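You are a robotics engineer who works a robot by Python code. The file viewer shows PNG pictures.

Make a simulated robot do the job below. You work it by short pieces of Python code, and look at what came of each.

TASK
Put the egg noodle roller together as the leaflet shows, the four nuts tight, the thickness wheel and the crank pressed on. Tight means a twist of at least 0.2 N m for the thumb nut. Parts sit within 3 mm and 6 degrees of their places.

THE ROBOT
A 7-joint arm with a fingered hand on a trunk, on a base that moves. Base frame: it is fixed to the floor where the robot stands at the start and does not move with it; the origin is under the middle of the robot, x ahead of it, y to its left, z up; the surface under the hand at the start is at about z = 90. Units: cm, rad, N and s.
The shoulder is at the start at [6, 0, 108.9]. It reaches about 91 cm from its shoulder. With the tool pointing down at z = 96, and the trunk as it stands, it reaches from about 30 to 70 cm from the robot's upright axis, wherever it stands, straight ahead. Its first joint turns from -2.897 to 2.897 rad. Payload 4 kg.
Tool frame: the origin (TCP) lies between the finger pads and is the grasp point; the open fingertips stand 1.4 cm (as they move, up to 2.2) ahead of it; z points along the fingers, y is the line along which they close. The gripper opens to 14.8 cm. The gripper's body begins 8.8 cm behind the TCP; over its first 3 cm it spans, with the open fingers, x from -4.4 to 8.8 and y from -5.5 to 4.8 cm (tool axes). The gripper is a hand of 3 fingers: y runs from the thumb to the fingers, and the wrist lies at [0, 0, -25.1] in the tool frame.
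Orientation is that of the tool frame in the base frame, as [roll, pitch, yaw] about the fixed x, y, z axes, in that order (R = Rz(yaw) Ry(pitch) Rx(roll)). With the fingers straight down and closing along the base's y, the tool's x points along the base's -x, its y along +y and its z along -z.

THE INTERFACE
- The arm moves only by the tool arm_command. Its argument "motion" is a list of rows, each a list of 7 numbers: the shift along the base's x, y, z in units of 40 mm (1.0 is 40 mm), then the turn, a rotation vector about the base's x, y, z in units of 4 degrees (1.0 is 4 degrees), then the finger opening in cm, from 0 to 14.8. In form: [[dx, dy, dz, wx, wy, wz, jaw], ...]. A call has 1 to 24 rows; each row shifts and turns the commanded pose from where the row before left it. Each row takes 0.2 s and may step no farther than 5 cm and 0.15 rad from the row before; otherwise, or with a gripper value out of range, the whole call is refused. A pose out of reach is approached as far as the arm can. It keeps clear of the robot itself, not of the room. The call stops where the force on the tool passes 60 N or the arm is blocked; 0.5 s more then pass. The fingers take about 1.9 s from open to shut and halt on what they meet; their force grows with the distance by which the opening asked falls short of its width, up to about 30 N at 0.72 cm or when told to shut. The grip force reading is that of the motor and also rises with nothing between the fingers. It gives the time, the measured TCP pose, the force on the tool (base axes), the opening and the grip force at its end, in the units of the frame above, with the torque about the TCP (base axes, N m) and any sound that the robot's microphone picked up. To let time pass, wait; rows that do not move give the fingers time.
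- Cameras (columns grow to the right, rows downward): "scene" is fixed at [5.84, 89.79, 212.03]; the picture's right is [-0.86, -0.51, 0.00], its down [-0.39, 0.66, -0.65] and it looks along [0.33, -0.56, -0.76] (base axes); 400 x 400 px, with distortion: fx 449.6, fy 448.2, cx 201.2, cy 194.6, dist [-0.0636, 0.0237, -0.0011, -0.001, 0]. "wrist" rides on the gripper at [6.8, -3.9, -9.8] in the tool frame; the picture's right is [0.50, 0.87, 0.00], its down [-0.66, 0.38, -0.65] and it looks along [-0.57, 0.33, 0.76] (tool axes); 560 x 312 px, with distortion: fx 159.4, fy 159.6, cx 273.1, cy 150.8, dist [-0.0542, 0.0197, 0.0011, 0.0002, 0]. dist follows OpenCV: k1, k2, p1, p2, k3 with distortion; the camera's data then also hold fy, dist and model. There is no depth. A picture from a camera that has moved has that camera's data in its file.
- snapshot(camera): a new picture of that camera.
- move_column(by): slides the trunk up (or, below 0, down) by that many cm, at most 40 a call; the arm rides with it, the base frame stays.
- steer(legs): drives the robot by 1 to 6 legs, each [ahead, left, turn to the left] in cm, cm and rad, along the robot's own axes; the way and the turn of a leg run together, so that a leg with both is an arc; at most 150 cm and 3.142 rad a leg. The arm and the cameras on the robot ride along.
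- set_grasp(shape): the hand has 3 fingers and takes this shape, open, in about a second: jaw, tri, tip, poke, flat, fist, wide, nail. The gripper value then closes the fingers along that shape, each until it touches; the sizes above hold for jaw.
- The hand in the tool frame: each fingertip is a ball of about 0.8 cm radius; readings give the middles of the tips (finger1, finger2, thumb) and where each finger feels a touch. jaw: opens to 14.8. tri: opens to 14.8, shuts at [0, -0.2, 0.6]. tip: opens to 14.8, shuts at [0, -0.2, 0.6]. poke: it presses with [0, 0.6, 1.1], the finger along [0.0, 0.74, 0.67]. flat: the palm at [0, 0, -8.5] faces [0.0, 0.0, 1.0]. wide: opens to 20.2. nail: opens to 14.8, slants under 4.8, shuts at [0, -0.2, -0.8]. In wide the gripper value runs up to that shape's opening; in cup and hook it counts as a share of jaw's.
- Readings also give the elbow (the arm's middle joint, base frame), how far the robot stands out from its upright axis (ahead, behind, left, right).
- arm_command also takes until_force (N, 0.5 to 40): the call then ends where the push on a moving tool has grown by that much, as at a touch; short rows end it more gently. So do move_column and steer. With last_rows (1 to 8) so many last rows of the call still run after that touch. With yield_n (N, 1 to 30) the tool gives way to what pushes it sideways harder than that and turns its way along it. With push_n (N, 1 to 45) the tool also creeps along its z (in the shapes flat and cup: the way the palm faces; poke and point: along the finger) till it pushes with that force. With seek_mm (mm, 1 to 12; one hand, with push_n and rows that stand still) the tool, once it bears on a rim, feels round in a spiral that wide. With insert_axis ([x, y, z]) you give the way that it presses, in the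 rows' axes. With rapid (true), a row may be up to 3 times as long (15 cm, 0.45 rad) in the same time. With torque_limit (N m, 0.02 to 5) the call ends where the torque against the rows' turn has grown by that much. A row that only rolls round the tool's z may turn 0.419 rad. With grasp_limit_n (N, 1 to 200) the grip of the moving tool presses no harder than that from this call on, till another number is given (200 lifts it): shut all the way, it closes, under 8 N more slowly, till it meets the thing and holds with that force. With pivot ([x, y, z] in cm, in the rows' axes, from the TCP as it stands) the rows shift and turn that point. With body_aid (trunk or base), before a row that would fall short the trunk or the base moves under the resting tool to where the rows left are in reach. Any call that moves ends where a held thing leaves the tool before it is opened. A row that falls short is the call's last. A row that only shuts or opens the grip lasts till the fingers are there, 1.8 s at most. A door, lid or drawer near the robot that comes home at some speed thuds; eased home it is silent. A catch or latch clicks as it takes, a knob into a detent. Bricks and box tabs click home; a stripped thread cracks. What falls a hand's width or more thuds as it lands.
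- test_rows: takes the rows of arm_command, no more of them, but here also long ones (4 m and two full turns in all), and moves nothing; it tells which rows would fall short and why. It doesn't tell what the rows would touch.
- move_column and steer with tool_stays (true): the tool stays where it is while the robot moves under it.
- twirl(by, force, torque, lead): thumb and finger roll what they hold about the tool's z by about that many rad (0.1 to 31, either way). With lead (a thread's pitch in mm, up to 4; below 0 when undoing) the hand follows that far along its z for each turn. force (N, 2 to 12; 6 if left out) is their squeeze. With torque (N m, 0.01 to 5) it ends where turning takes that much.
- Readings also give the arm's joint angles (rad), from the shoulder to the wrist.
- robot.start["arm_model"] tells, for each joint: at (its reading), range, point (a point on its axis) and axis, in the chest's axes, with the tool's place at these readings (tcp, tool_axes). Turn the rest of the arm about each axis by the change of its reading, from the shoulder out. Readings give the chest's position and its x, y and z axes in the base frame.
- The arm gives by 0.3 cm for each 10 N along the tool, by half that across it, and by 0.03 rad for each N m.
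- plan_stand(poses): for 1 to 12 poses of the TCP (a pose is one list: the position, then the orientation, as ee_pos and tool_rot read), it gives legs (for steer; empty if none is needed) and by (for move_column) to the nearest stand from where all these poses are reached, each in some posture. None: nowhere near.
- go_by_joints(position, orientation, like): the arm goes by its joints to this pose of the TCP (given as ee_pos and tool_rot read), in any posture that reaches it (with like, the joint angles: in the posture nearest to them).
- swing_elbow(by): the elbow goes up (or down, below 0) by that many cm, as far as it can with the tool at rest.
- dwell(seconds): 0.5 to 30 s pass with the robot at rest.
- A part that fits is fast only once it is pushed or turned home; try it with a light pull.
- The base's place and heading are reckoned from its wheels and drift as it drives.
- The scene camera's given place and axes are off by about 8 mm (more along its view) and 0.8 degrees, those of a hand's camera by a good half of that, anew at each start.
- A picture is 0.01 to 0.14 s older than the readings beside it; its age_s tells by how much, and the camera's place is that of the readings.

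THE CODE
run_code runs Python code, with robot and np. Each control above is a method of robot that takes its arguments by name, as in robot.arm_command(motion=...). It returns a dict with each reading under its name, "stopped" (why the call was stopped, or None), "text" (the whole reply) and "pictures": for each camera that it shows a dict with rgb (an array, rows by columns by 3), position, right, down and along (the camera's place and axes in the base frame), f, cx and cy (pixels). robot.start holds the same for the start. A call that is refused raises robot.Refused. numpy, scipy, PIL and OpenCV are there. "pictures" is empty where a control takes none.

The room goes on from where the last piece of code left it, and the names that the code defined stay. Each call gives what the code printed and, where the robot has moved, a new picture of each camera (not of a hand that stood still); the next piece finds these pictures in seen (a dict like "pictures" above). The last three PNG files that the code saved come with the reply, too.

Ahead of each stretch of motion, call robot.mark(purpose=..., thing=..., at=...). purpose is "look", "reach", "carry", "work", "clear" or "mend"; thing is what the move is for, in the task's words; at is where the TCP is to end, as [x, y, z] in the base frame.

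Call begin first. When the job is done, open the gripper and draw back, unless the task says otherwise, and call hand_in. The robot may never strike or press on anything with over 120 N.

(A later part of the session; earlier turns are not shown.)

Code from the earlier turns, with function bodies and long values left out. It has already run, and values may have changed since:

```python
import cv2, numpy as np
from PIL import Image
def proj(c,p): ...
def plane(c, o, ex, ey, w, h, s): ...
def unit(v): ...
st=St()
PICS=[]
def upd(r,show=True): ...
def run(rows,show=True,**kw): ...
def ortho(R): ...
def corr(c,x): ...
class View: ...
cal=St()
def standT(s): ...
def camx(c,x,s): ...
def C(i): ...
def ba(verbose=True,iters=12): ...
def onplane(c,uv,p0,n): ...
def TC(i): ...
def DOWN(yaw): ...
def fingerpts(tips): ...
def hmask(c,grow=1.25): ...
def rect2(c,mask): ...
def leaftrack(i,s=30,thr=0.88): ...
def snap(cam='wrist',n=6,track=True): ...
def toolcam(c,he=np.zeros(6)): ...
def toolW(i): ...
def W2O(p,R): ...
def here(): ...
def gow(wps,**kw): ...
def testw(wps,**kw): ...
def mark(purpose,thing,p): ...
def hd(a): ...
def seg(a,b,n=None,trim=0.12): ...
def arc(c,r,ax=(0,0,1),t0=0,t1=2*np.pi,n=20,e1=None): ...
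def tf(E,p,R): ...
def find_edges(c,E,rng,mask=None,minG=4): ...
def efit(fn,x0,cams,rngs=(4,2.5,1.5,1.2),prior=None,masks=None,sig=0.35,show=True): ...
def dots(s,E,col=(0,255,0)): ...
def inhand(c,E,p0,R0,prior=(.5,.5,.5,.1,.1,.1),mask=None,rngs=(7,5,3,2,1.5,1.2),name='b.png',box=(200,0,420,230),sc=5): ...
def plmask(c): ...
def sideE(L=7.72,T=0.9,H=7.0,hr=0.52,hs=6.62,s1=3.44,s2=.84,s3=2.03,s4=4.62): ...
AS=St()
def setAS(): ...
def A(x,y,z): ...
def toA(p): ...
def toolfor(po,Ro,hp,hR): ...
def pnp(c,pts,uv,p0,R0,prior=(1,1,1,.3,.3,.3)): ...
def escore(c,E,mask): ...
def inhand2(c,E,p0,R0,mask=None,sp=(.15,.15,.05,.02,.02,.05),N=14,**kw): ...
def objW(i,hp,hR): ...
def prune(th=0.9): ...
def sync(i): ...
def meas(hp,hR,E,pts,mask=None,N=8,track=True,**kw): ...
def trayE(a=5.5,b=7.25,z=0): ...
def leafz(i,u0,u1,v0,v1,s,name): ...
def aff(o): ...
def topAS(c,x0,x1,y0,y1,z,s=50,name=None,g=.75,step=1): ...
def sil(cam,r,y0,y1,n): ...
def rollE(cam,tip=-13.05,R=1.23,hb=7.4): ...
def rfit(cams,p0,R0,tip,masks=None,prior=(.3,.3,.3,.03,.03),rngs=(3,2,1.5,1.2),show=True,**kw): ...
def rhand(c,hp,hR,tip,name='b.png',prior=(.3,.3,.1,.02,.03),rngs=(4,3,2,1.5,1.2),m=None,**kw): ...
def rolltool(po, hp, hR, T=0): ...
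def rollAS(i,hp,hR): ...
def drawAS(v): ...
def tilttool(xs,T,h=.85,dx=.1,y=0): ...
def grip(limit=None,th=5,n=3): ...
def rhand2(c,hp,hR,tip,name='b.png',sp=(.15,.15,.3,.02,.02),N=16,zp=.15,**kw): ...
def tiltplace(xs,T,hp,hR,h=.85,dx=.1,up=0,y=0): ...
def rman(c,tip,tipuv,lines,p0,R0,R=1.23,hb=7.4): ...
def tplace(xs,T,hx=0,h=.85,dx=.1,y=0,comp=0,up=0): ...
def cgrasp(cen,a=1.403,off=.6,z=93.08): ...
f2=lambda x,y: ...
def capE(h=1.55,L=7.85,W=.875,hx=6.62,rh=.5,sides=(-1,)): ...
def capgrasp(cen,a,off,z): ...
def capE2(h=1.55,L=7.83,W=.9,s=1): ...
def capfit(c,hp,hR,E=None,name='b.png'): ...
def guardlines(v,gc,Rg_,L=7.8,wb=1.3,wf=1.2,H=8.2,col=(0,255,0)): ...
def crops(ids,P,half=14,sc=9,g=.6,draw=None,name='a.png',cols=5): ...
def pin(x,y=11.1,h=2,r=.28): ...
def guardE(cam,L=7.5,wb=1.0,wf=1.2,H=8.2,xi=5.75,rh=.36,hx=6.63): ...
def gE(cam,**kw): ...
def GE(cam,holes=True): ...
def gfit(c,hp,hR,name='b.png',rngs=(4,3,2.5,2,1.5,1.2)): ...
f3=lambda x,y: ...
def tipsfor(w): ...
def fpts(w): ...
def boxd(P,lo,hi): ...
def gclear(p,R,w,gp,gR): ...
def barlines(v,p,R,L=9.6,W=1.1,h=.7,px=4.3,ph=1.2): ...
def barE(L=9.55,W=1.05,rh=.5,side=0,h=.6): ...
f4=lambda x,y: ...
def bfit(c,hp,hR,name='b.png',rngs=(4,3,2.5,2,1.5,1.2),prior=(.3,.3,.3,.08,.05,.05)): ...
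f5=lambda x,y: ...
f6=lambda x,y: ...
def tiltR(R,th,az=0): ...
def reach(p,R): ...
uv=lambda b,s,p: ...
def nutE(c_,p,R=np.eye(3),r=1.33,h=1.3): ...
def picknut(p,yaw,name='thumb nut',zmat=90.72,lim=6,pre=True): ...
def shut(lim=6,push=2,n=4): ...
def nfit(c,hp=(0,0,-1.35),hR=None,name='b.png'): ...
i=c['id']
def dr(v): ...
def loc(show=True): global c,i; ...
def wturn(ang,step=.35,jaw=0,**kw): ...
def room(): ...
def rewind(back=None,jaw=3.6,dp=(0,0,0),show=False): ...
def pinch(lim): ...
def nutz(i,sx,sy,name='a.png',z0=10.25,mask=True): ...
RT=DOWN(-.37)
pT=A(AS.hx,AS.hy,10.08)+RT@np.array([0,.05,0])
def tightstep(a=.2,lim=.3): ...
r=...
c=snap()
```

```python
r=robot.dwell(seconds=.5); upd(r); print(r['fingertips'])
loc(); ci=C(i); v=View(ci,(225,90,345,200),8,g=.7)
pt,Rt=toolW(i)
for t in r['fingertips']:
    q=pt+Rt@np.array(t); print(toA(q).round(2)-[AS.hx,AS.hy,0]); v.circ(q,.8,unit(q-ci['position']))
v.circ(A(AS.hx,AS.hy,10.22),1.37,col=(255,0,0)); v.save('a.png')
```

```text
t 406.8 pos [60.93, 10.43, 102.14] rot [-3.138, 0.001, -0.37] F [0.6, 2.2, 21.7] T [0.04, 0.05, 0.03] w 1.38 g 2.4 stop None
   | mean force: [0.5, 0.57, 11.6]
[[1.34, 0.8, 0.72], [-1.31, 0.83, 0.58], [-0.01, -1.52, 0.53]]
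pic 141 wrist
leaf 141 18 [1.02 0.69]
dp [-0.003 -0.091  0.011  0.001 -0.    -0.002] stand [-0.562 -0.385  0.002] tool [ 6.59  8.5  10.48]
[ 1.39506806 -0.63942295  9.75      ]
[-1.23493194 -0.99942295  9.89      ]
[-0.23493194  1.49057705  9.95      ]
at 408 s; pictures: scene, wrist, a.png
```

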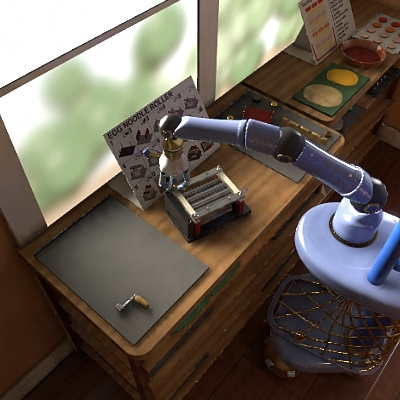

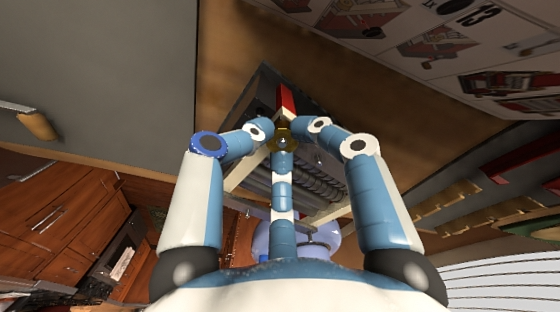

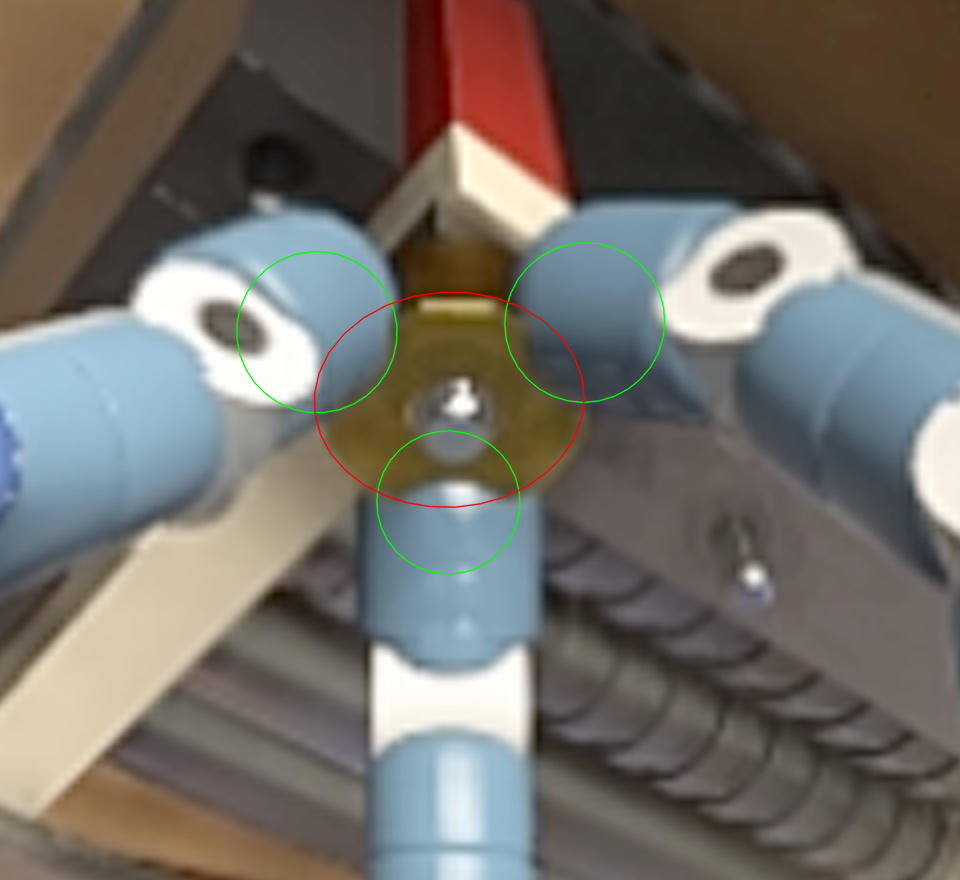

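```python
mark('mend','thumb nut',A(AS.hx,AS.hy,10.3))
r=run([[0,0,.07,0,0,0,3.6],[0,0,0,0,0,0,3.6]],grasp_limit_n=7); print(r['fingertips'])
loc(); nutz(i,1,1)
```

```text
t 408.7 pos [60.97, 10.32, 102.0] rot [3.141, 0.004, -0.371] F [0.0, -0.2, -0.4] T [0.04, 0.02, -0.05] w 2.82 g 0.1 stop None
   | joints allow a turn about the tool's z of: [0.873, -5.585]
[[1.96, 1.13, 0.64], [-1.83, 1.21, 0.59], [0.01, -2.33, 0.63]]
pic 142 wrist
leaf 142 18 [0.52 0.51]
dp [ 0.032  0.059 -0.036 -0.     0.001  0.   ] stand [-0.564 -0.386  0.002] tool [ 6.61  8.44 10.15]
fit [ 0.0243 -0.1037  0.0246  1.3633  1.2799] sd [0.029 0.01  0.04  0.008 0.029] n 42 med px 0.22
nut top 10.27 r 1.36 h 1.28
at 409 s; pictures: scene, wrist, a.png
```

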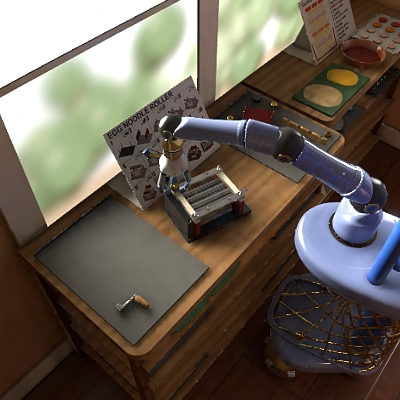

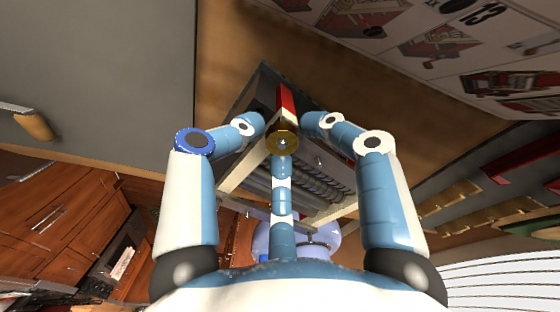

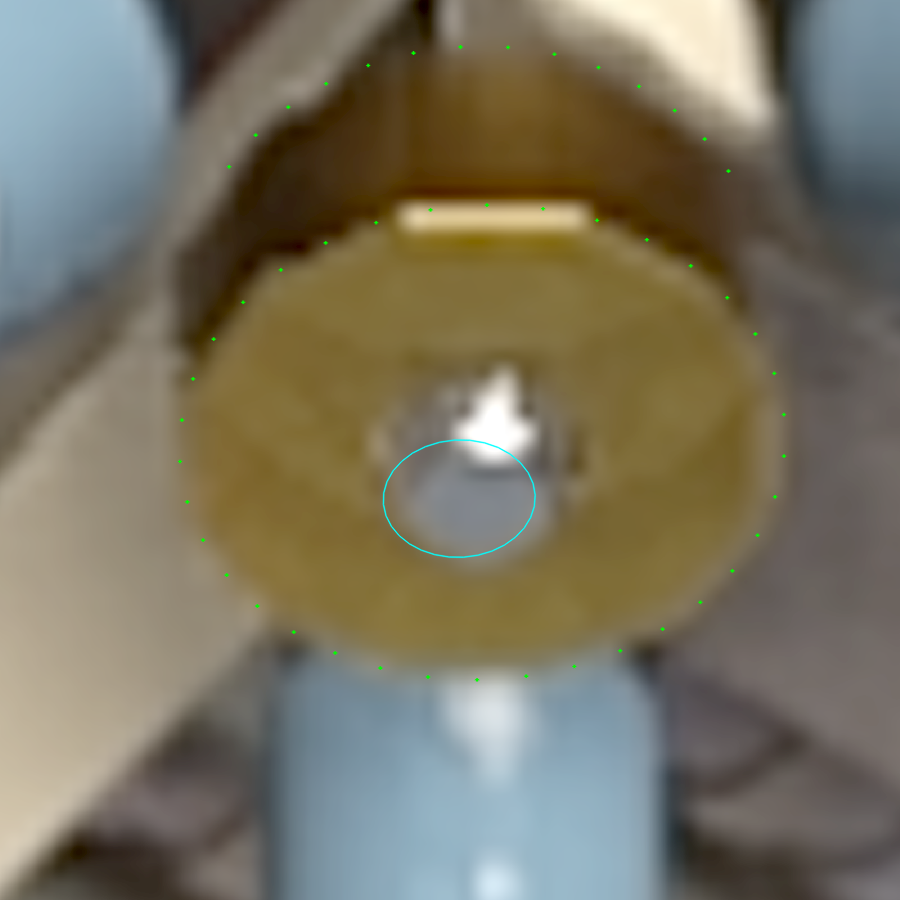

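```python
mark('work','thumb nut',here()[0])
r=pinch(7); upd(r); print(r['fingertips'])
if r['gripper_width']>2.0 and abs(r['force'][2])<5:
    r=tightstep(.2,.28)
c=snap(); View(C(c['id']),(225,90,345,200),8,g=.7).save('a.png')
```

```text
t 410.8 pos [60.9, 10.39, 102.12] rot [-3.14, 0.002, -0.371] F [0.1, -0.5, 1.4] T [-0.05, -0.01, -0.03] w 1.79 g 6.6 stop None
   | mean force: [-0.08, -0.5, 2.64]
   | touch: [[1.17, 0.55, 0.6], [-1.21, 0.64, 0.65], [0.05, -1.28, 0.56]]
   | joints allow a turn about the tool's z of: [0.873, -5.585]
[[1.24, 0.83, 0.61], [-1.39, 0.8, 0.52], [0.07, -1.53, 0.49]]
pic 143 wrist
at 412 s; pictures: scene, wrist, a.png
```

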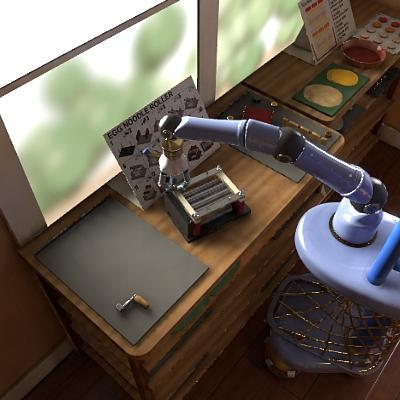

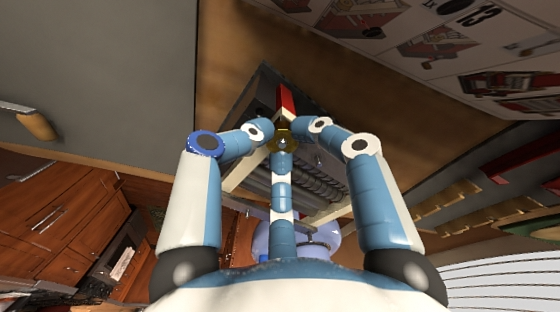

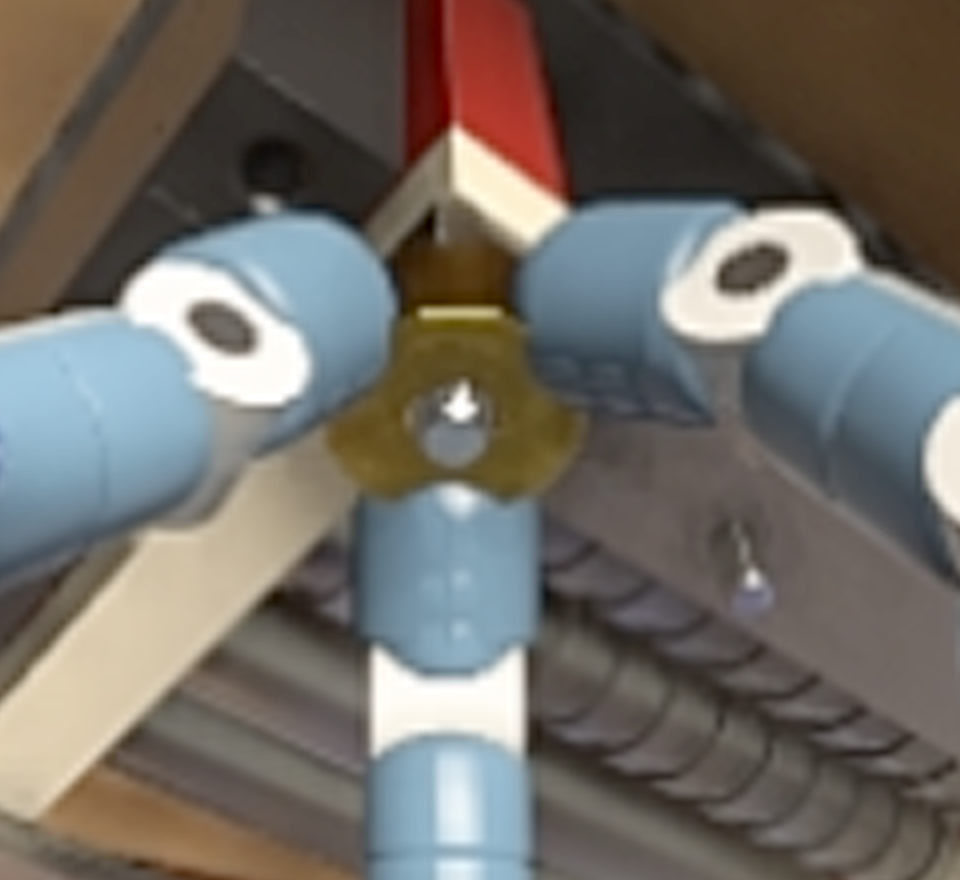

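```python
ims=[]
for k in(142,143,135,137,128,131):
    tc=TC(k); v=View(tc,(235,100,335,190),5,g=.7)
    for t in PICS[k]['tips']:
        q=np.array(t); v.circ(q,.8,unit(q-tc['position']))
    cv2.putText(v.im,str(k),(3,14),0,.5,(255,255,0),1); ims.append(v.im); print(k,PICS[k]['tips'])
Image.fromarray(np.vstack([np.hstack(ims[:2]),np.hstack(ims[2:4]),np.hstack(ims[4:])])).save('a.png')
```

```text
142 [[1.96, 1.13, 0.64], [-1.83, 1.21, 0.59], [0.01, -2.33, 0.63]]
143 [[1.24, 0.83, 0.61], [-1.39, 0.8, 0.52], [0.07, -1.53, 0.49]]
135 [[1.61, 0.95, 0.55], [-1.63, 0.94, 0.54], [-0.02, -1.98, 0.58]]
137 [[1.71, 0.91, 0.66], [-1.85, 0.68, 0.41], [0.04, -1.78, 0.6]]
128 [[1.61, 0.88, -0.92], [-1.64, 0.86, -0.87], [-0.04, -1.98, -0.89]]
131 [[1.61, 0.88, -0.92], [-1.55, 0.93, -0.96], [-0.04, -1.98, -0.89]]
at 412 s; pictures: a.png
```

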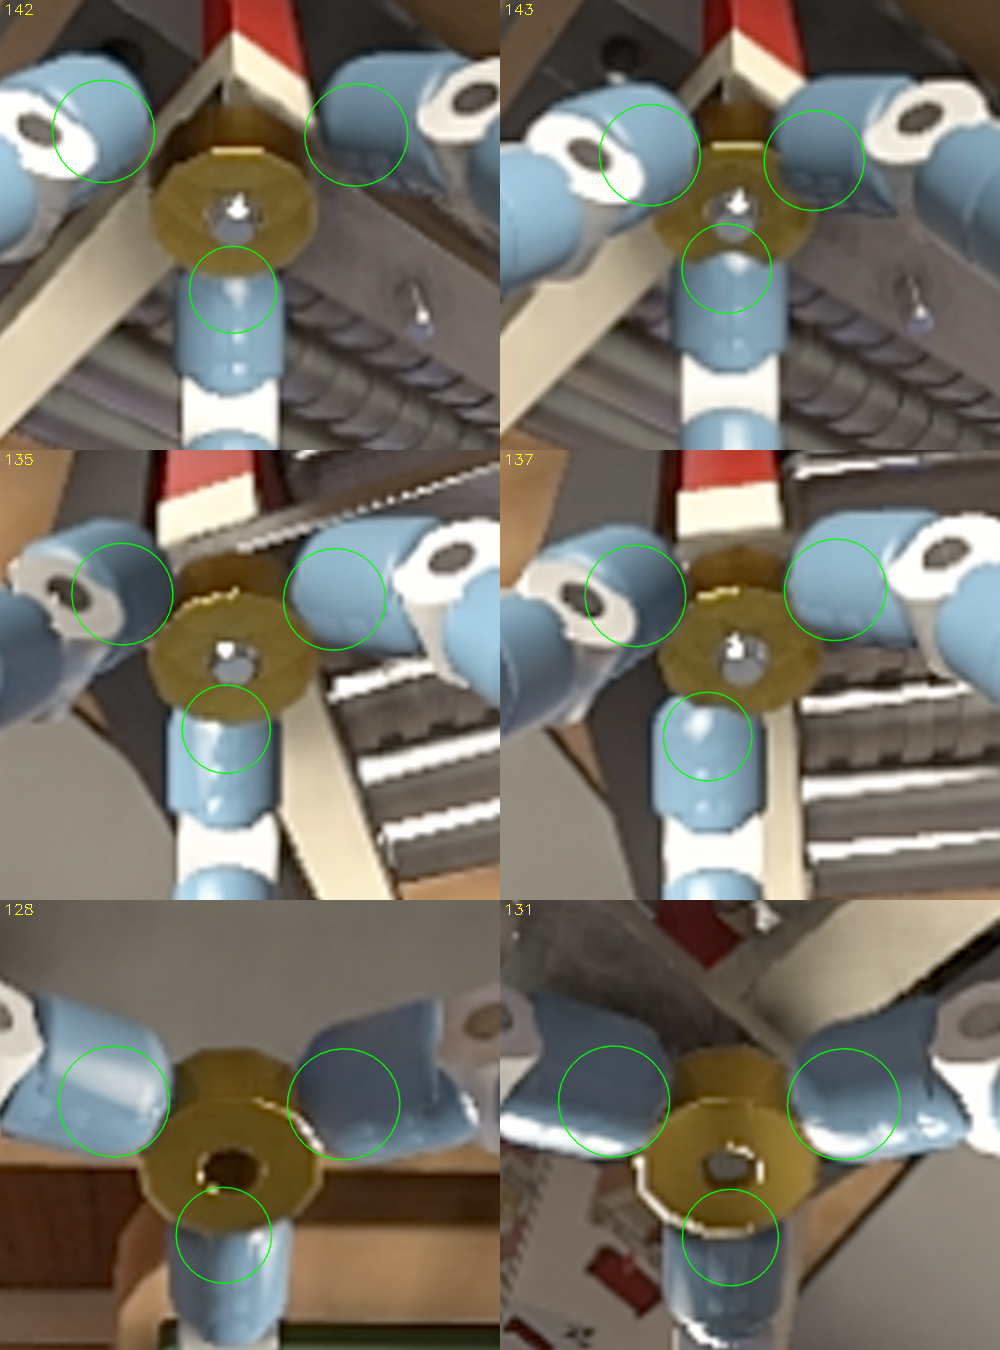

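```python
r=tightstep(.15,.28)
if abs(r['ft_torque'][2])<.22 and np.hypot(*r['force'][:2])<8 and not r['stopped']: r=tightstep(.15,.28-abs(r['ft_torque'][2]))
c=snap(); View(C(c['id']),(225,90,345,200),8,g=.7).save('a.png')
```

```text
t 412.7 pos [60.84, 10.48, 102.21] rot [-3.136, 0.004, -0.516] F [-1.0, 0.9, 12.8] T [0.01, 0.06, 0.1] w 1.91 g 6.7 stop None
   | touch: [[1.19, 0.67, 0.61], [-1.05, 0.66, 0.59], [-0.02, -1.34, 0.61]]
   | joints allow a turn about the tool's z of: [0.698, -5.76]
[[1.5, 0.67, 0.61], [-1.32, 0.93, 0.55], [0.04, -1.55, 0.53]]
t 414.0 pos [60.86, 10.63, 102.42] rot [-3.139, 0.004, -0.666] F [1.9, 2.5, 3.6] T [-0.55, -0.2, 0.03] w 1.87 g 7.2 stop None
   | touch: [[1.53, 0.52, 0.73], [-1.01, 0.82, 0.7], [0.07, -1.15, 0.31]]
   | joints allow a turn about the tool's z of: [0.698, -5.934]
[[1.7, 0.64, 0.65], [-1.42, 0.74, 0.41], [-0.01, -1.56, 0.45]]
pic 144 wrist
at 414 s; pictures: scene, wrist, a.png
```

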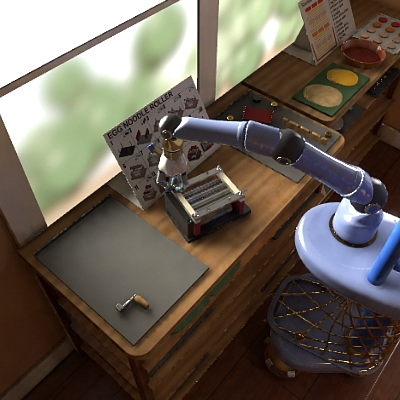

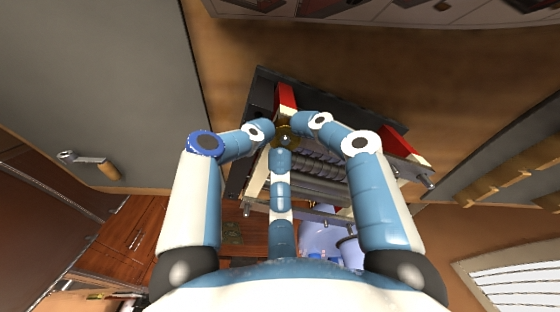

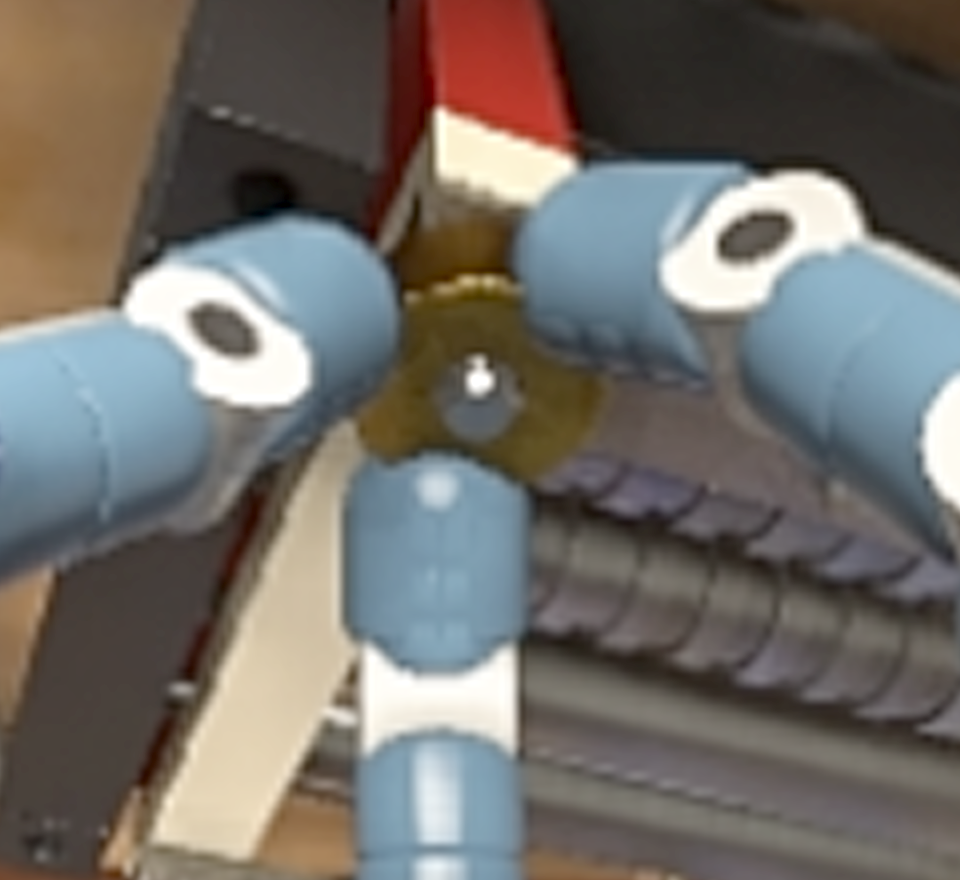

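```python
mark('mend','thumb nut',A(AS.hx,AS.hy,10.55))
r=run([[0,0,.06,0,0,0,3.6],[0,0,0,0,0,0,3.6]]); 
r=wturn(-1.2,step=.4,jaw=3.6); print(r['fingertips'])
loc(); nutz(i,1,1)
```

```text
t 415.6 pos [60.95, 10.18, 102.23] rot [3.141, 0.003, -0.669] F [0.4, 0.3, 0.2] T [-0.03, -0.03, -0.02] w 3.65 g 0.1 stop None
   | joints allow a turn about the tool's z of: [0.698, -5.934]
t 416.7 pos [60.99, 10.37, 102.3] rot [-3.14, 0.0, 0.533] F [-0.9, -0.4, -1.1] T [-0.06, 0.0, 0.02] w 3.67 g 0.0 stop None
   | joints allow a turn about the tool's z of: [1.745, -4.712]
[[2.32, 1.31, 0.64], [-2.24, 1.33, 0.61], [-0.03, -2.6, 0.62]]
pic 145 wrist
leaf 145 8 [0.15 0.34]
dp [-0.029  0.04   0.022 -0.    -0.     0.   ] stand [-0.568 -0.392  0.002] tool [ 6.62  8.5  10.53]
fit [ 0.0151 -0.0075  0.1186  1.3716  1.4103] sd [0.015 0.027 0.041 0.008 0.034] n 45 med px 0.27
nut top 10.37 r 1.37 h 1.41
at 417 s; pictures: scene, wrist, a.png
```

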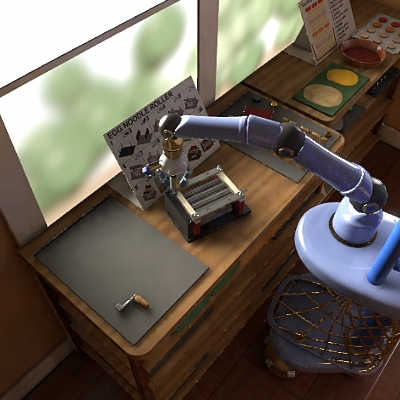

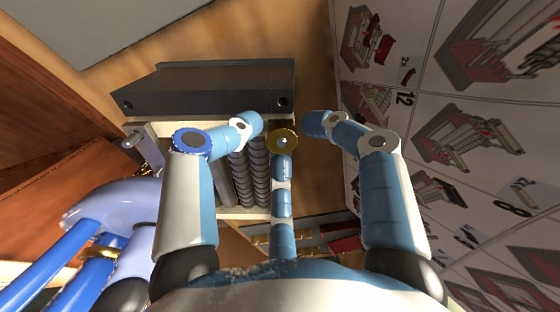

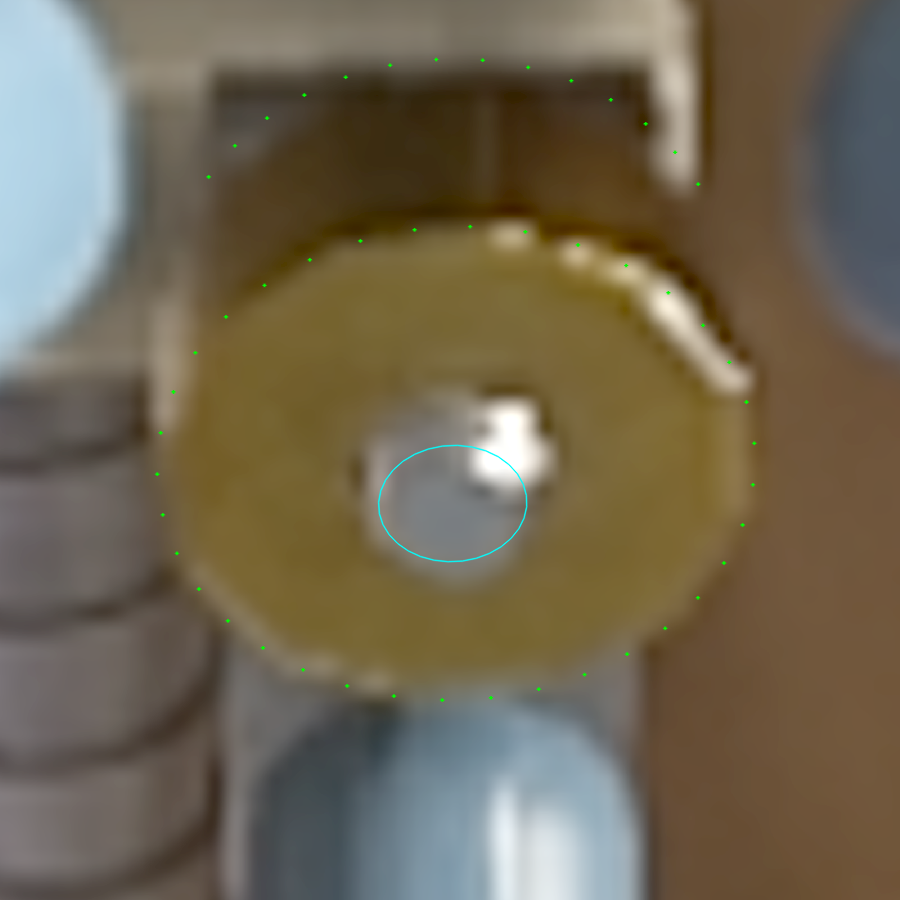

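```python
mark('work','thumb nut',here()[0])
r=pinch(6); upd(r); print(r['fingertips'])
r=robot.dwell(seconds=.5); upd(r); print(r['fingertips'])
```

```text
t 418.0 pos [60.88, 10.35, 102.35] rot [3.142, 0.001, 0.53] F [-1.0, 0.8, -0.8] T [0.01, -0.03, 0.03] w 2.34 g 5.8 stop None
   | mean force: [-0.35, 0.16, 0.0]
   | touch: [[0.99, 0.69, 0.54], [-1.21, 0.61, 0.53], [0.08, -1.28, 0.64]]
   | joints allow a turn about the tool's z of: [1.745, -4.712]
[[1.66, 0.96, 0.49], [-1.56, 1.02, 0.61], [-0.07, -1.89, 0.62]]
t 418.5 pos [60.88, 10.35, 102.36] rot [3.142, 0.001, 0.53] F [-1.5, -1.0, 0.3] T [-0.04, -0.02, 0.0] w 2.34 g 6.4 stop None
   | mean force: [-0.68, -0.04, -0.16]
   | touch: [[1.13, 0.64, 0.58], [-1.17, 0.59, 0.53], [0.15, -1.35, 0.59]]
[[1.66, 0.96, 0.49], [-1.56, 1.02, 0.61], [-0.07, -1.89, 0.62]]
at 419 s; pictures: scene, wrist
```

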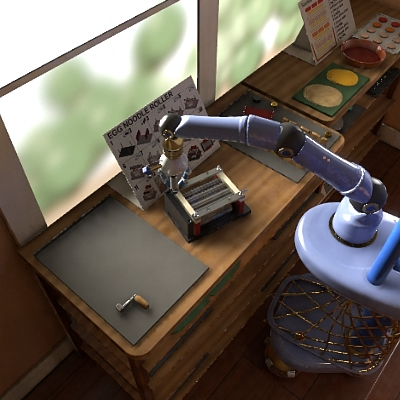

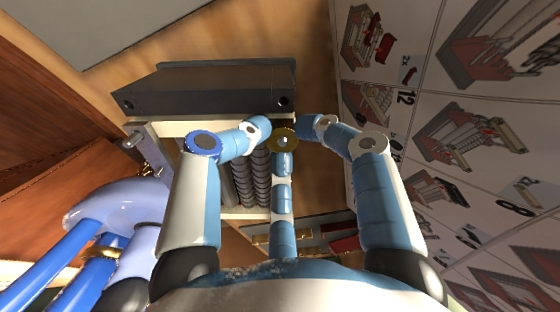

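```python
def tighten(goal=.28,lim=7.5,maxn=6,a=.2):
    for k in range(maxn):
        t=st.r['ft_torque'][2]
        if room()[0]<a+.05: print('no room'); break
        z=st.R[:,2]/np.radians(4); n=int(round(a/.05))
        r=run([[0,0,0,*map(float,z*.05),0]]*n,show=False,torque_limit=max(goal-max(t,0),.05),grasp_limit_n=lim)
        print(r['clock'],r['ee_pos'],round(r['tool_rot'][2],3),'F',r['force'],'T',r['ft_torque'],'w',r['gripper_width'],'g',r['gripper_force'],r['fingertips'],r['stopped'],[l for l in r['text'].split('\n') if 'sound' in l or 'heard' in l])
        if r['ft_torque'][2]>=goal-.02 or r['gripper_width']<1.95 or np.linalg.norm(r['force'])>9: break
    return r
r=tighten()
c=snap(); View(C(c['id']),(225,90,345,200),8,g=.7).save('a.png')
```

```text
Traceback (most recent call last):
  File "code204", line 10, in <module>
    r=tighten()
  File "code204", line 4, in tighten
    if room()[0]<a+.05: print('no room'); break
       ~~~~~~^^^
TypeError: 'NoneType' object is not subscriptable
at 419 s; pictures: none, as the robot has not moved
```

```python
def room():
    j=st.r['joint angles'] if 'joint angles' in st.r else None
    l=[l for l in st.r['text'].split('\n') if l.startswith('joints allow')]
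    if l: st.room=eval(l[0].split(':')[1])
    return getattr(st,'room',[1.745,-4.712])
r=tighten()
c=snap(); View(C(c['id']),(225,90,345,200),8,g=.7).save('a.png')
```

```text
419.7 [60.89, 10.37, 102.36] 0.337 F [0.3, -0.3, 0.4] T [0.02, 0.02, 0.07] w 2.3 g 7.3 [[1.75, 0.81, 0.54], [-1.66, 1.09, 0.51], [0.01, -1.76, 0.57]] None []
420.9 [60.92, 10.47, 102.44] 0.131 F [-0.5, 0.1, 0.2] T [0.02, 0.01, 0.15] w 2.34 g 7.4 [[1.72, 0.9, 0.47], [-1.7, 0.94, 0.57], [0.01, -1.76, 0.57]] None []
422.0 [60.97, 10.48, 102.45] -0.064 F [-0.2, -0.7, -0.8] T [0.01, -0.01, 0.22] w 2.33 g 7.7 [[1.72, 0.9, 0.47], [-1.55, 1.1, 0.5], [0.01, -1.76, 0.57]] None []
423.3 [60.96, 10.48, 102.44] -0.262 F [1.4, 2.4, 1.2] T [-0.02, 0.06, 0.11] w 2.32 g 6.8 [[1.48, 1.16, 0.5], [-1.76, 0.81, 0.44], [0.01, -1.76, 0.57]] None []
424.4 [60.95, 10.44, 102.49] -0.46 F [-1.5, 2.9, 0.3] T [0.02, 0.0, 0.1] w 2.2 g 7.9 [[1.68, 0.87, 0.61], [-1.59, 1.07, 0.47], [0.01, -1.76, 0.57]] None []
425.6 [60.91, 10.23, 102.41] -0.662 F [1.9, 1.6, 1.1] T [0.03, 0.0, 0.14] w 2.25 g 7.8 [[1.78, 0.7, 0.52], [-1.64, 1.09, 0.54], [-0.01, -1.85, 0.58]] None []
pic 146 wrist
at 426 s; pictures: scene, wrist, a.png
```

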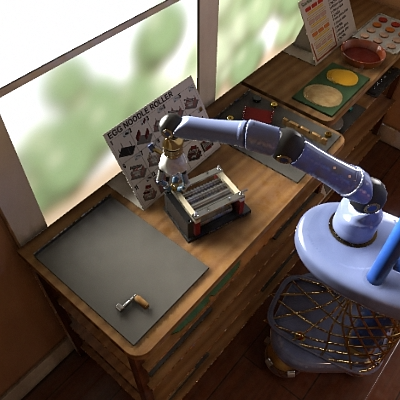

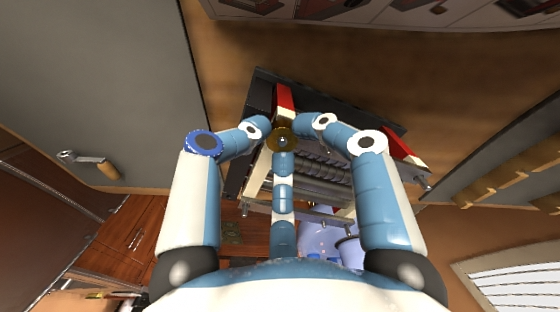

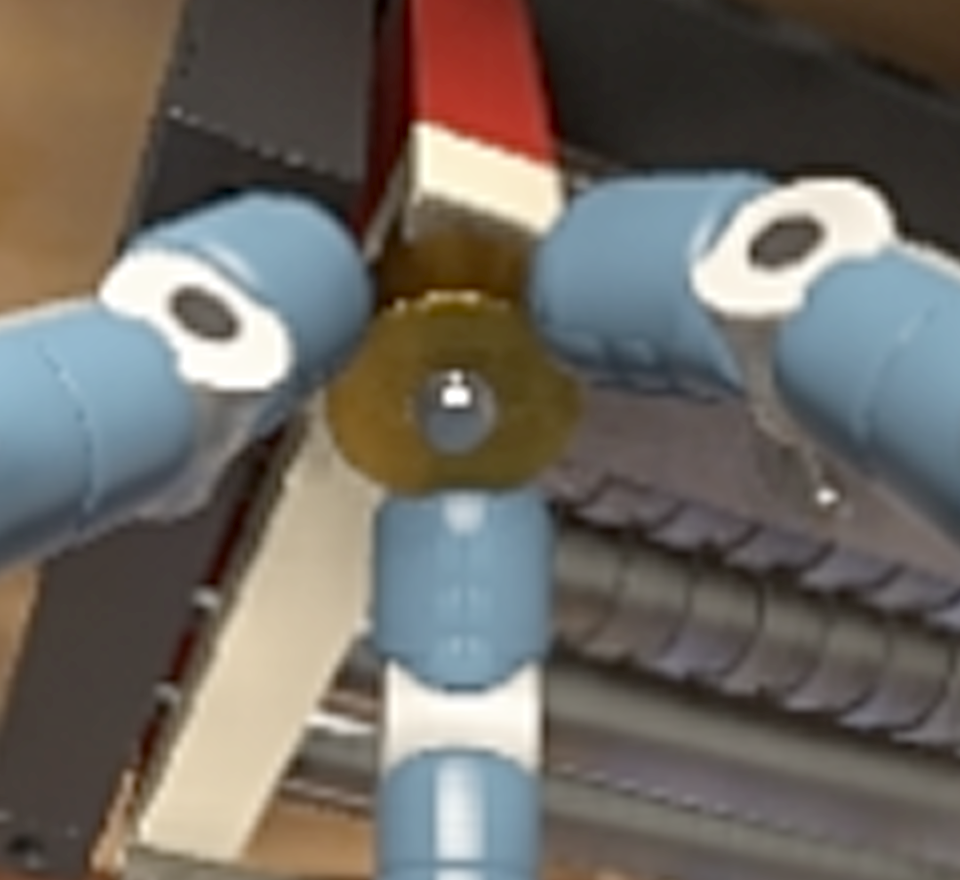

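```python
r=run([[0]*6+[0]]*2,grasp_limit_n=11); print(r['fingertips'])
if r['gripper_width']>1.85 and np.linalg.norm(r['force'])<8:
    def tighten(goal=.28,lim=11,maxn=6,a=.15,wmin=1.7):
        for k in range(maxn):
            t=st.r['ft_torque'][2]
            if room()[0]<a: print('no room'); break
            z=st.R[:,2]/np.radians(4); n=int(round(a/.05))
            r=run([[0,0,0,*map(float,z*.05),0]]*n,show=False,torque_limit=max(goal-max(t,0),.05),grasp_limit_n=lim)
            print(r['clock'],r['ee_pos'],round(r['tool_rot'][2],3),'F',r['force'],'T',r['ft_torque'],'w',r['gripper_width'],'g',r['gripper_force'],r['fingertips'],r['stopped'],[l for l in r['text'].split('\n') if 'sound' in l or 'heard' in l])
            if r['ft_torque'][2]>=goal-.02 or r['gripper_width']<wmin or np.linalg.norm(r['force'])>9: break
        return st.r
    r=tighten(.3,11,3)
c=snap(); View(C(c['id']),(225,90,345,200),8,g=.7).save('a.png')
```

```text
t 426.2 pos [60.93, 10.22, 102.39] rot [-3.139, 0.002, -0.662] F [4.0, 1.4, 0.5] T [0.02, -0.01, 0.15] w 2.34 g 11.1 stop None
   | mean force: [2.94, 1.13, 0.34]
   | touch: [[1.16, 0.68, 0.48], [-1.18, 0.77, 0.49], [-0.12, -1.28, 0.63]]
   | joints allow a turn about the tool's z of: [0.698, -5.934]
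[[1.75, 0.83, 0.57], [-1.6, 1.18, 0.46], [0.04, -1.81, 0.6]]
427.1 [61.05, 10.37, 102.28] -0.806 F [2.8, 1.1, 0.8] T [-0.04, -0.02, 0.18] w 2.34 g 10.8 [[1.75, 0.83, 0.57], [-1.79, 0.69, 0.5], [0.06, -1.86, 0.47]] None []
428.1 [61.01, 10.45, 102.19] -0.962 F [0.2, -0.6, 0.2] T [0.0, 0.0, 0.17] w 2.32 g 10.9 [[1.64, 1.02, 0.52], [-1.61, 0.9, 0.52], [0.06, -1.86, 0.47]] None []
429.2 [61.01, 10.47, 102.19] -1.109 F [-1.5, 1.9, 0.7] T [0.04, 0.0, 0.21] w 2.35 g 11.6 [[1.7, 0.8, 0.49], [-1.46, 1.05, 0.47], [0.06, -1.86, 0.47]] None []
pic 147 wrist
at 429 s; pictures: scene, wrist, a.png
```

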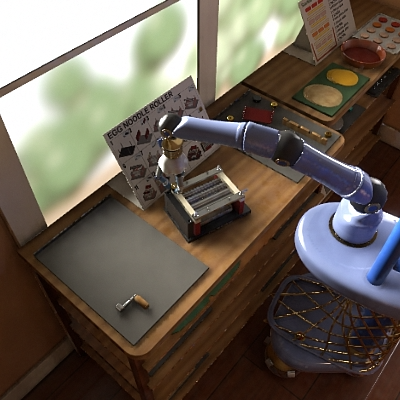

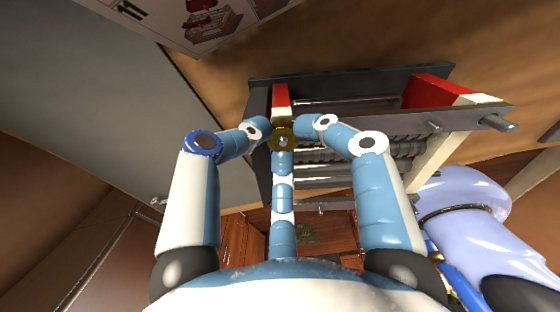

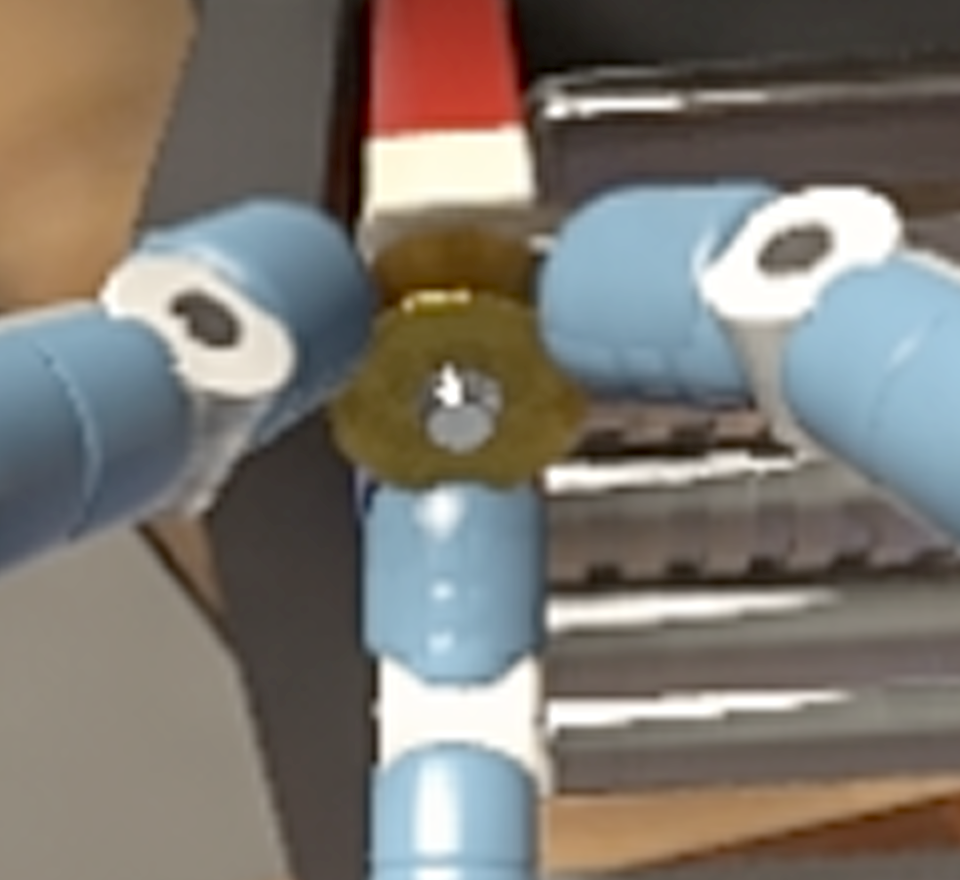

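```python
def nuttop(k,sx=1,sy=1,z=10.27,s=80,h=1.8):
    ci=C(k); o=A(sx*AS.hx+h,sy*AS.hy+h,z)
    im=plane(ci,o,-AS.R[:,1],-AS.R[:,0],2*h,2*h,s).astype(float)
    lo,hi=np.percentile(im[int(s*.7):-int(s*.7),int(s*.7):-int(s*.7)],[1,97]); im=np.ascontiguousarray(np.clip((im-lo*.8)/(hi*1.1-lo*.8)*255,0,255).astype(np.uint8))
    cv2.putText(im,str(k),(3,14),0,.5,(255,255,0),1); return im
ks=[136,137,138,139,140,141,142,143,144,145,146,147]
ims=[nuttop(k) for k in ks]
Image.fromarray(np.vstack([np.hstack(ims[j:j+4]) for j in(0,4,8)])).save('a.png')
```

```text
at 429 s; pictures: a.png
```

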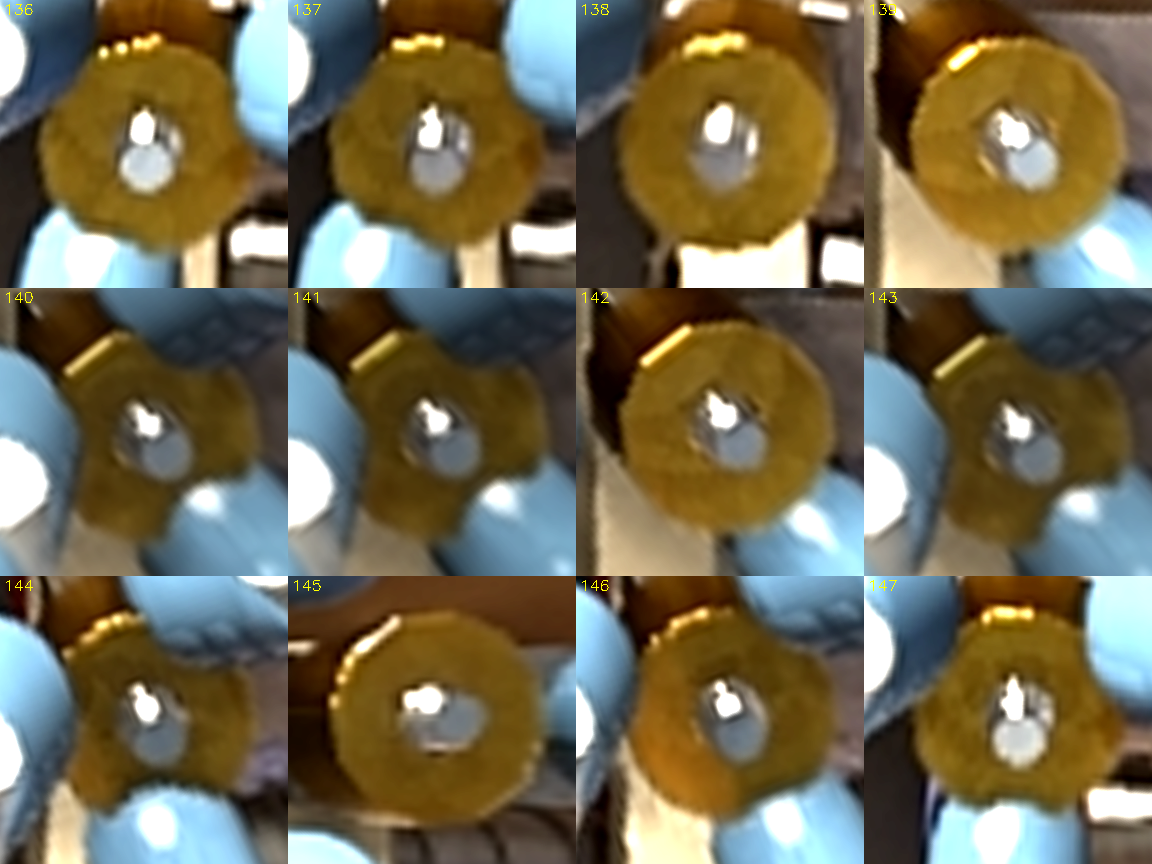

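```python
mark('work','thumb nut',here()[0])
r=run([[0,0,0,0,0,0,3.6]],show=False,grasp_limit_n=6)
r=wturn(-2.0,step=.41,jaw=3.6)
r=pinch(6); upd(r)
r=run([[0]*6+[0]]*2,grasp_limit_n=17); print(r['fingertips'])
if r['gripper_width']>1.95 and np.linalg.norm(r['force'])<8:
    r=tighten(.32,17,4,a=.15,wmin=1.9)
c=snap(); View(C(c['id']),(225,90,345,200),8,g=.7).save('a.png')
```

```text
t 431.8 pos [60.96, 10.27, 102.28] rot [-3.135, -0.001, 0.888] F [-0.2, 0.0, 0.0] T [-0.01, 0.01, -0.01] w 3.67 g 0.0 stop None
   | joints allow a turn about the tool's z of: [2.269, -4.363]
t 432.9 pos [60.87, 10.3, 102.23] rot [-3.131, -0.001, 0.88] F [-1.7, 0.2, 0.0] T [0.0, 0.03, -0.02] w 2.36 g 4.0 stop None
   | mean force: [-0.02, 0.0, 0.13]
   | touch: [[1.12, 0.69, 0.57], [-1.13, 0.65, 0.57], [-0.02, -1.29, 0.61]]
   | joints allow a turn about the tool's z of: [2.269, -4.363]
t 433.7 pos [60.79, 10.29, 102.11] rot [-3.131, -0.001, 0.88] F [-3.2, -0.4, 0.2] T [-0.01, 0.05, -0.02] w 2.4 g 16.8 stop None
   | mean force: [-2.04, 0.03, 0.11]
   | touch: [[1.28, 0.73, 0.48], [-1.14, 0.73, 0.46], [0.19, -1.26, 0.51]]
   | joints allow a turn about the tool's z of: [2.269, -4.363]
[[1.66, 0.99, 0.48], [-1.59, 0.94, 0.54], [-0.02, -1.74, 0.47]]
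434.6 [60.8, 10.28, 102.11] 0.739 F [-2.8, -2.6, 0.2] T [-0.01, 0.06, 0.01] w 2.38 g 17.5 [[1.71, 0.79, 0.43], [-1.47, 0.95, 0.51], [-0.02, -1.74, 0.47]] None []
435.7 [60.81, 10.29, 102.1] 0.586 F [-0.9, 0.5, 0.0] T [-0.01, 0.07, 0.1] w 2.33 g 16.8 [[1.69, 0.72, 0.49], [-1.38, 1.04, 0.51], [-0.02, -1.74, 0.47]] None []
436.5 [60.81, 10.33, 102.1] 0.446 F [-1.9, -1.0, -0.8] T [-0.04, 0.08, 0.27] w 2.33 g 16.9 [[1.69, 0.72, 0.49], [-1.38, 1.04, 0.51], [-0.02, -1.74, 0.47]] None []
437.8 [60.84, 10.34, 102.11] 0.306 F [-0.8, -0.8, 0.2] T [-0.02, 0.0, 0.34] w 2.34 g 16.8 [[1.67, 0.83, 0.35], [-1.57, 0.9, 0.5], [-0.02, -1.74, 0.47]] stopped in row 3: the torque grew by the amount asked; the commanded pose is now the measured one []
pic 148 wrist
at 438 s; pictures: scene, wrist, a.png
```

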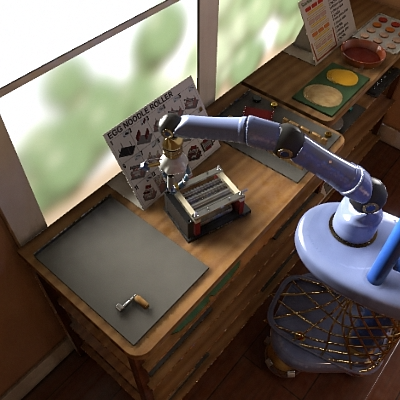

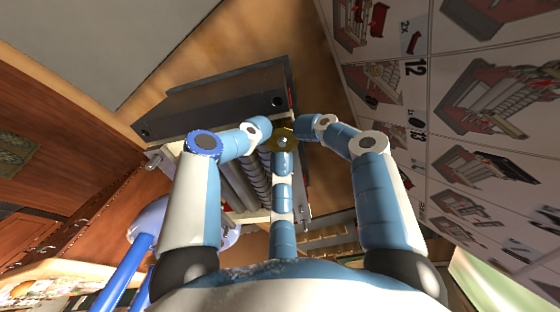

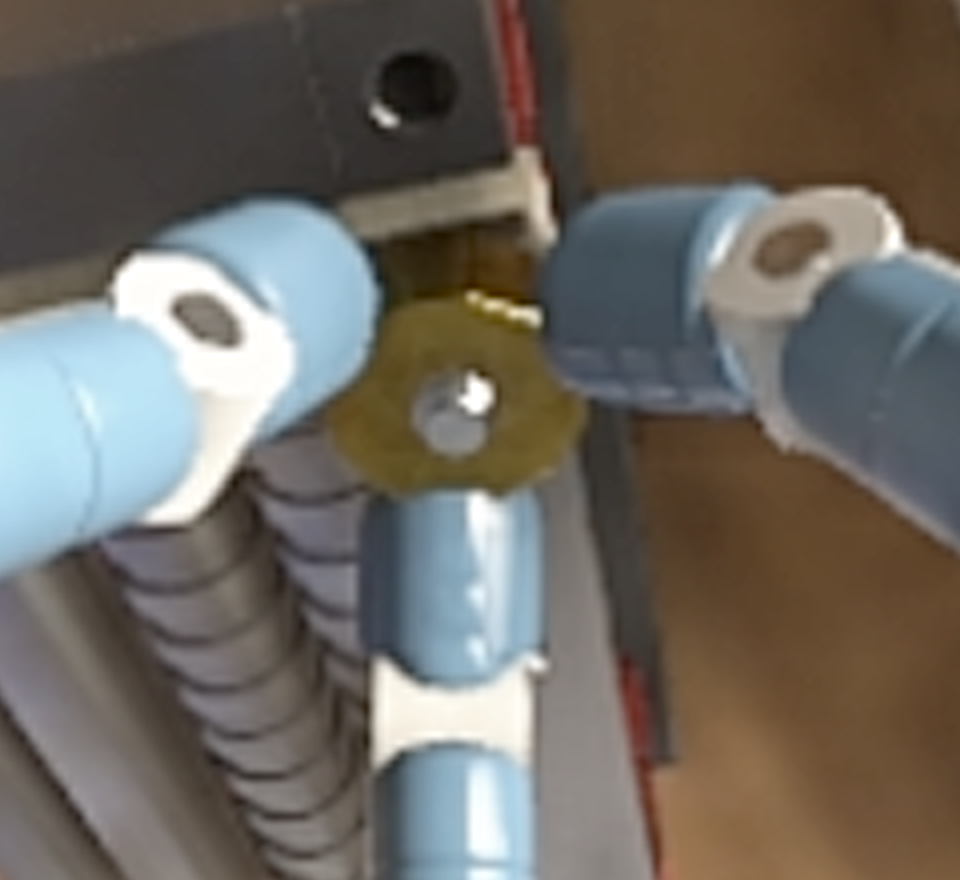

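```python
p0,R0=here()
mark('clear','thumb nut',p0+[0,0,5])
r=run([[0,0,0,0,0,0,4.2]],grasp_limit_n=6)
pN=cal.X['nut4'].copy(); pN[2]=98.0; RN=DOWN(2.0)
wps=[(p0+[0,0,4],R0),(np.array([50,-10,109]),DOWN(.9)),(pN+[2,4,7],RN),(pN,RN)]
testw(wps)
mark('reach','thumb nut',[pN[0],pN[1],92.15])
r=gow(wps,v=4,rnd=3.5)
c=snap(); i=c['id']
def nutmat(i,p,name='a.png'):
    ci=C(i); p=np.array([p[0],p[1],92.0]); fn=lambda x,k:nutE(ci,p+[x[0],x[1],0],r=1.37,h=1.25)
    x=efit(fn,[0,0],[ci],masks=[hmask(PICS[i],.9)],rngs=(5,4,3,2,1.5,1.2),prior=(.5,.5)); q=p+[x[0],x[1],0]
    u=proj(ci,q); View(ci,(int(u[0])-35,int(u[1])-30,int(u[0])+35,int(u[1])+30),13,g=.6).dots(fn(x,0)).save(name); print(q.round(2)); return q
pn=nutmat(i,pN)
```

```text
t 439.0 pos [60.98, 10.36, 102.17] rot [-3.133, 0.009, 0.296] F [0.0, 0.2, 0.4] T [-0.01, 0.0, 0.03] w 4.14 g 0.1 stop None
   | mean force: [-0.15, -0.09, 0.47]
   | joints allow a turn about the tool's z of: [1.571, -4.887]
every row is in reach
fingertips at the last pose, as now bent (base frame): [[27.9, -48.6, 97.4], [29.9, -53.1, 97.4], [25.0, -52.6, 97.4]]
t 444.3 pos [27.73, -51.63, 97.98] rot [3.141, 0.001, 2.0] F [0.2, 0.3, -0.3] T [-0.01, 0.0, -0.04] w 4.14 g 0.0 stop None
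   | joints allow a turn about the tool's z of: [5.411, -1.571]
pic 149 wrist
fit [0.1383 0.1874] sd [0.009 0.01 ] n 50 med px 0.18
[ 27.45 -51.69  92.  ]
at 444 s; pictures: scene, wrist, a.png
```

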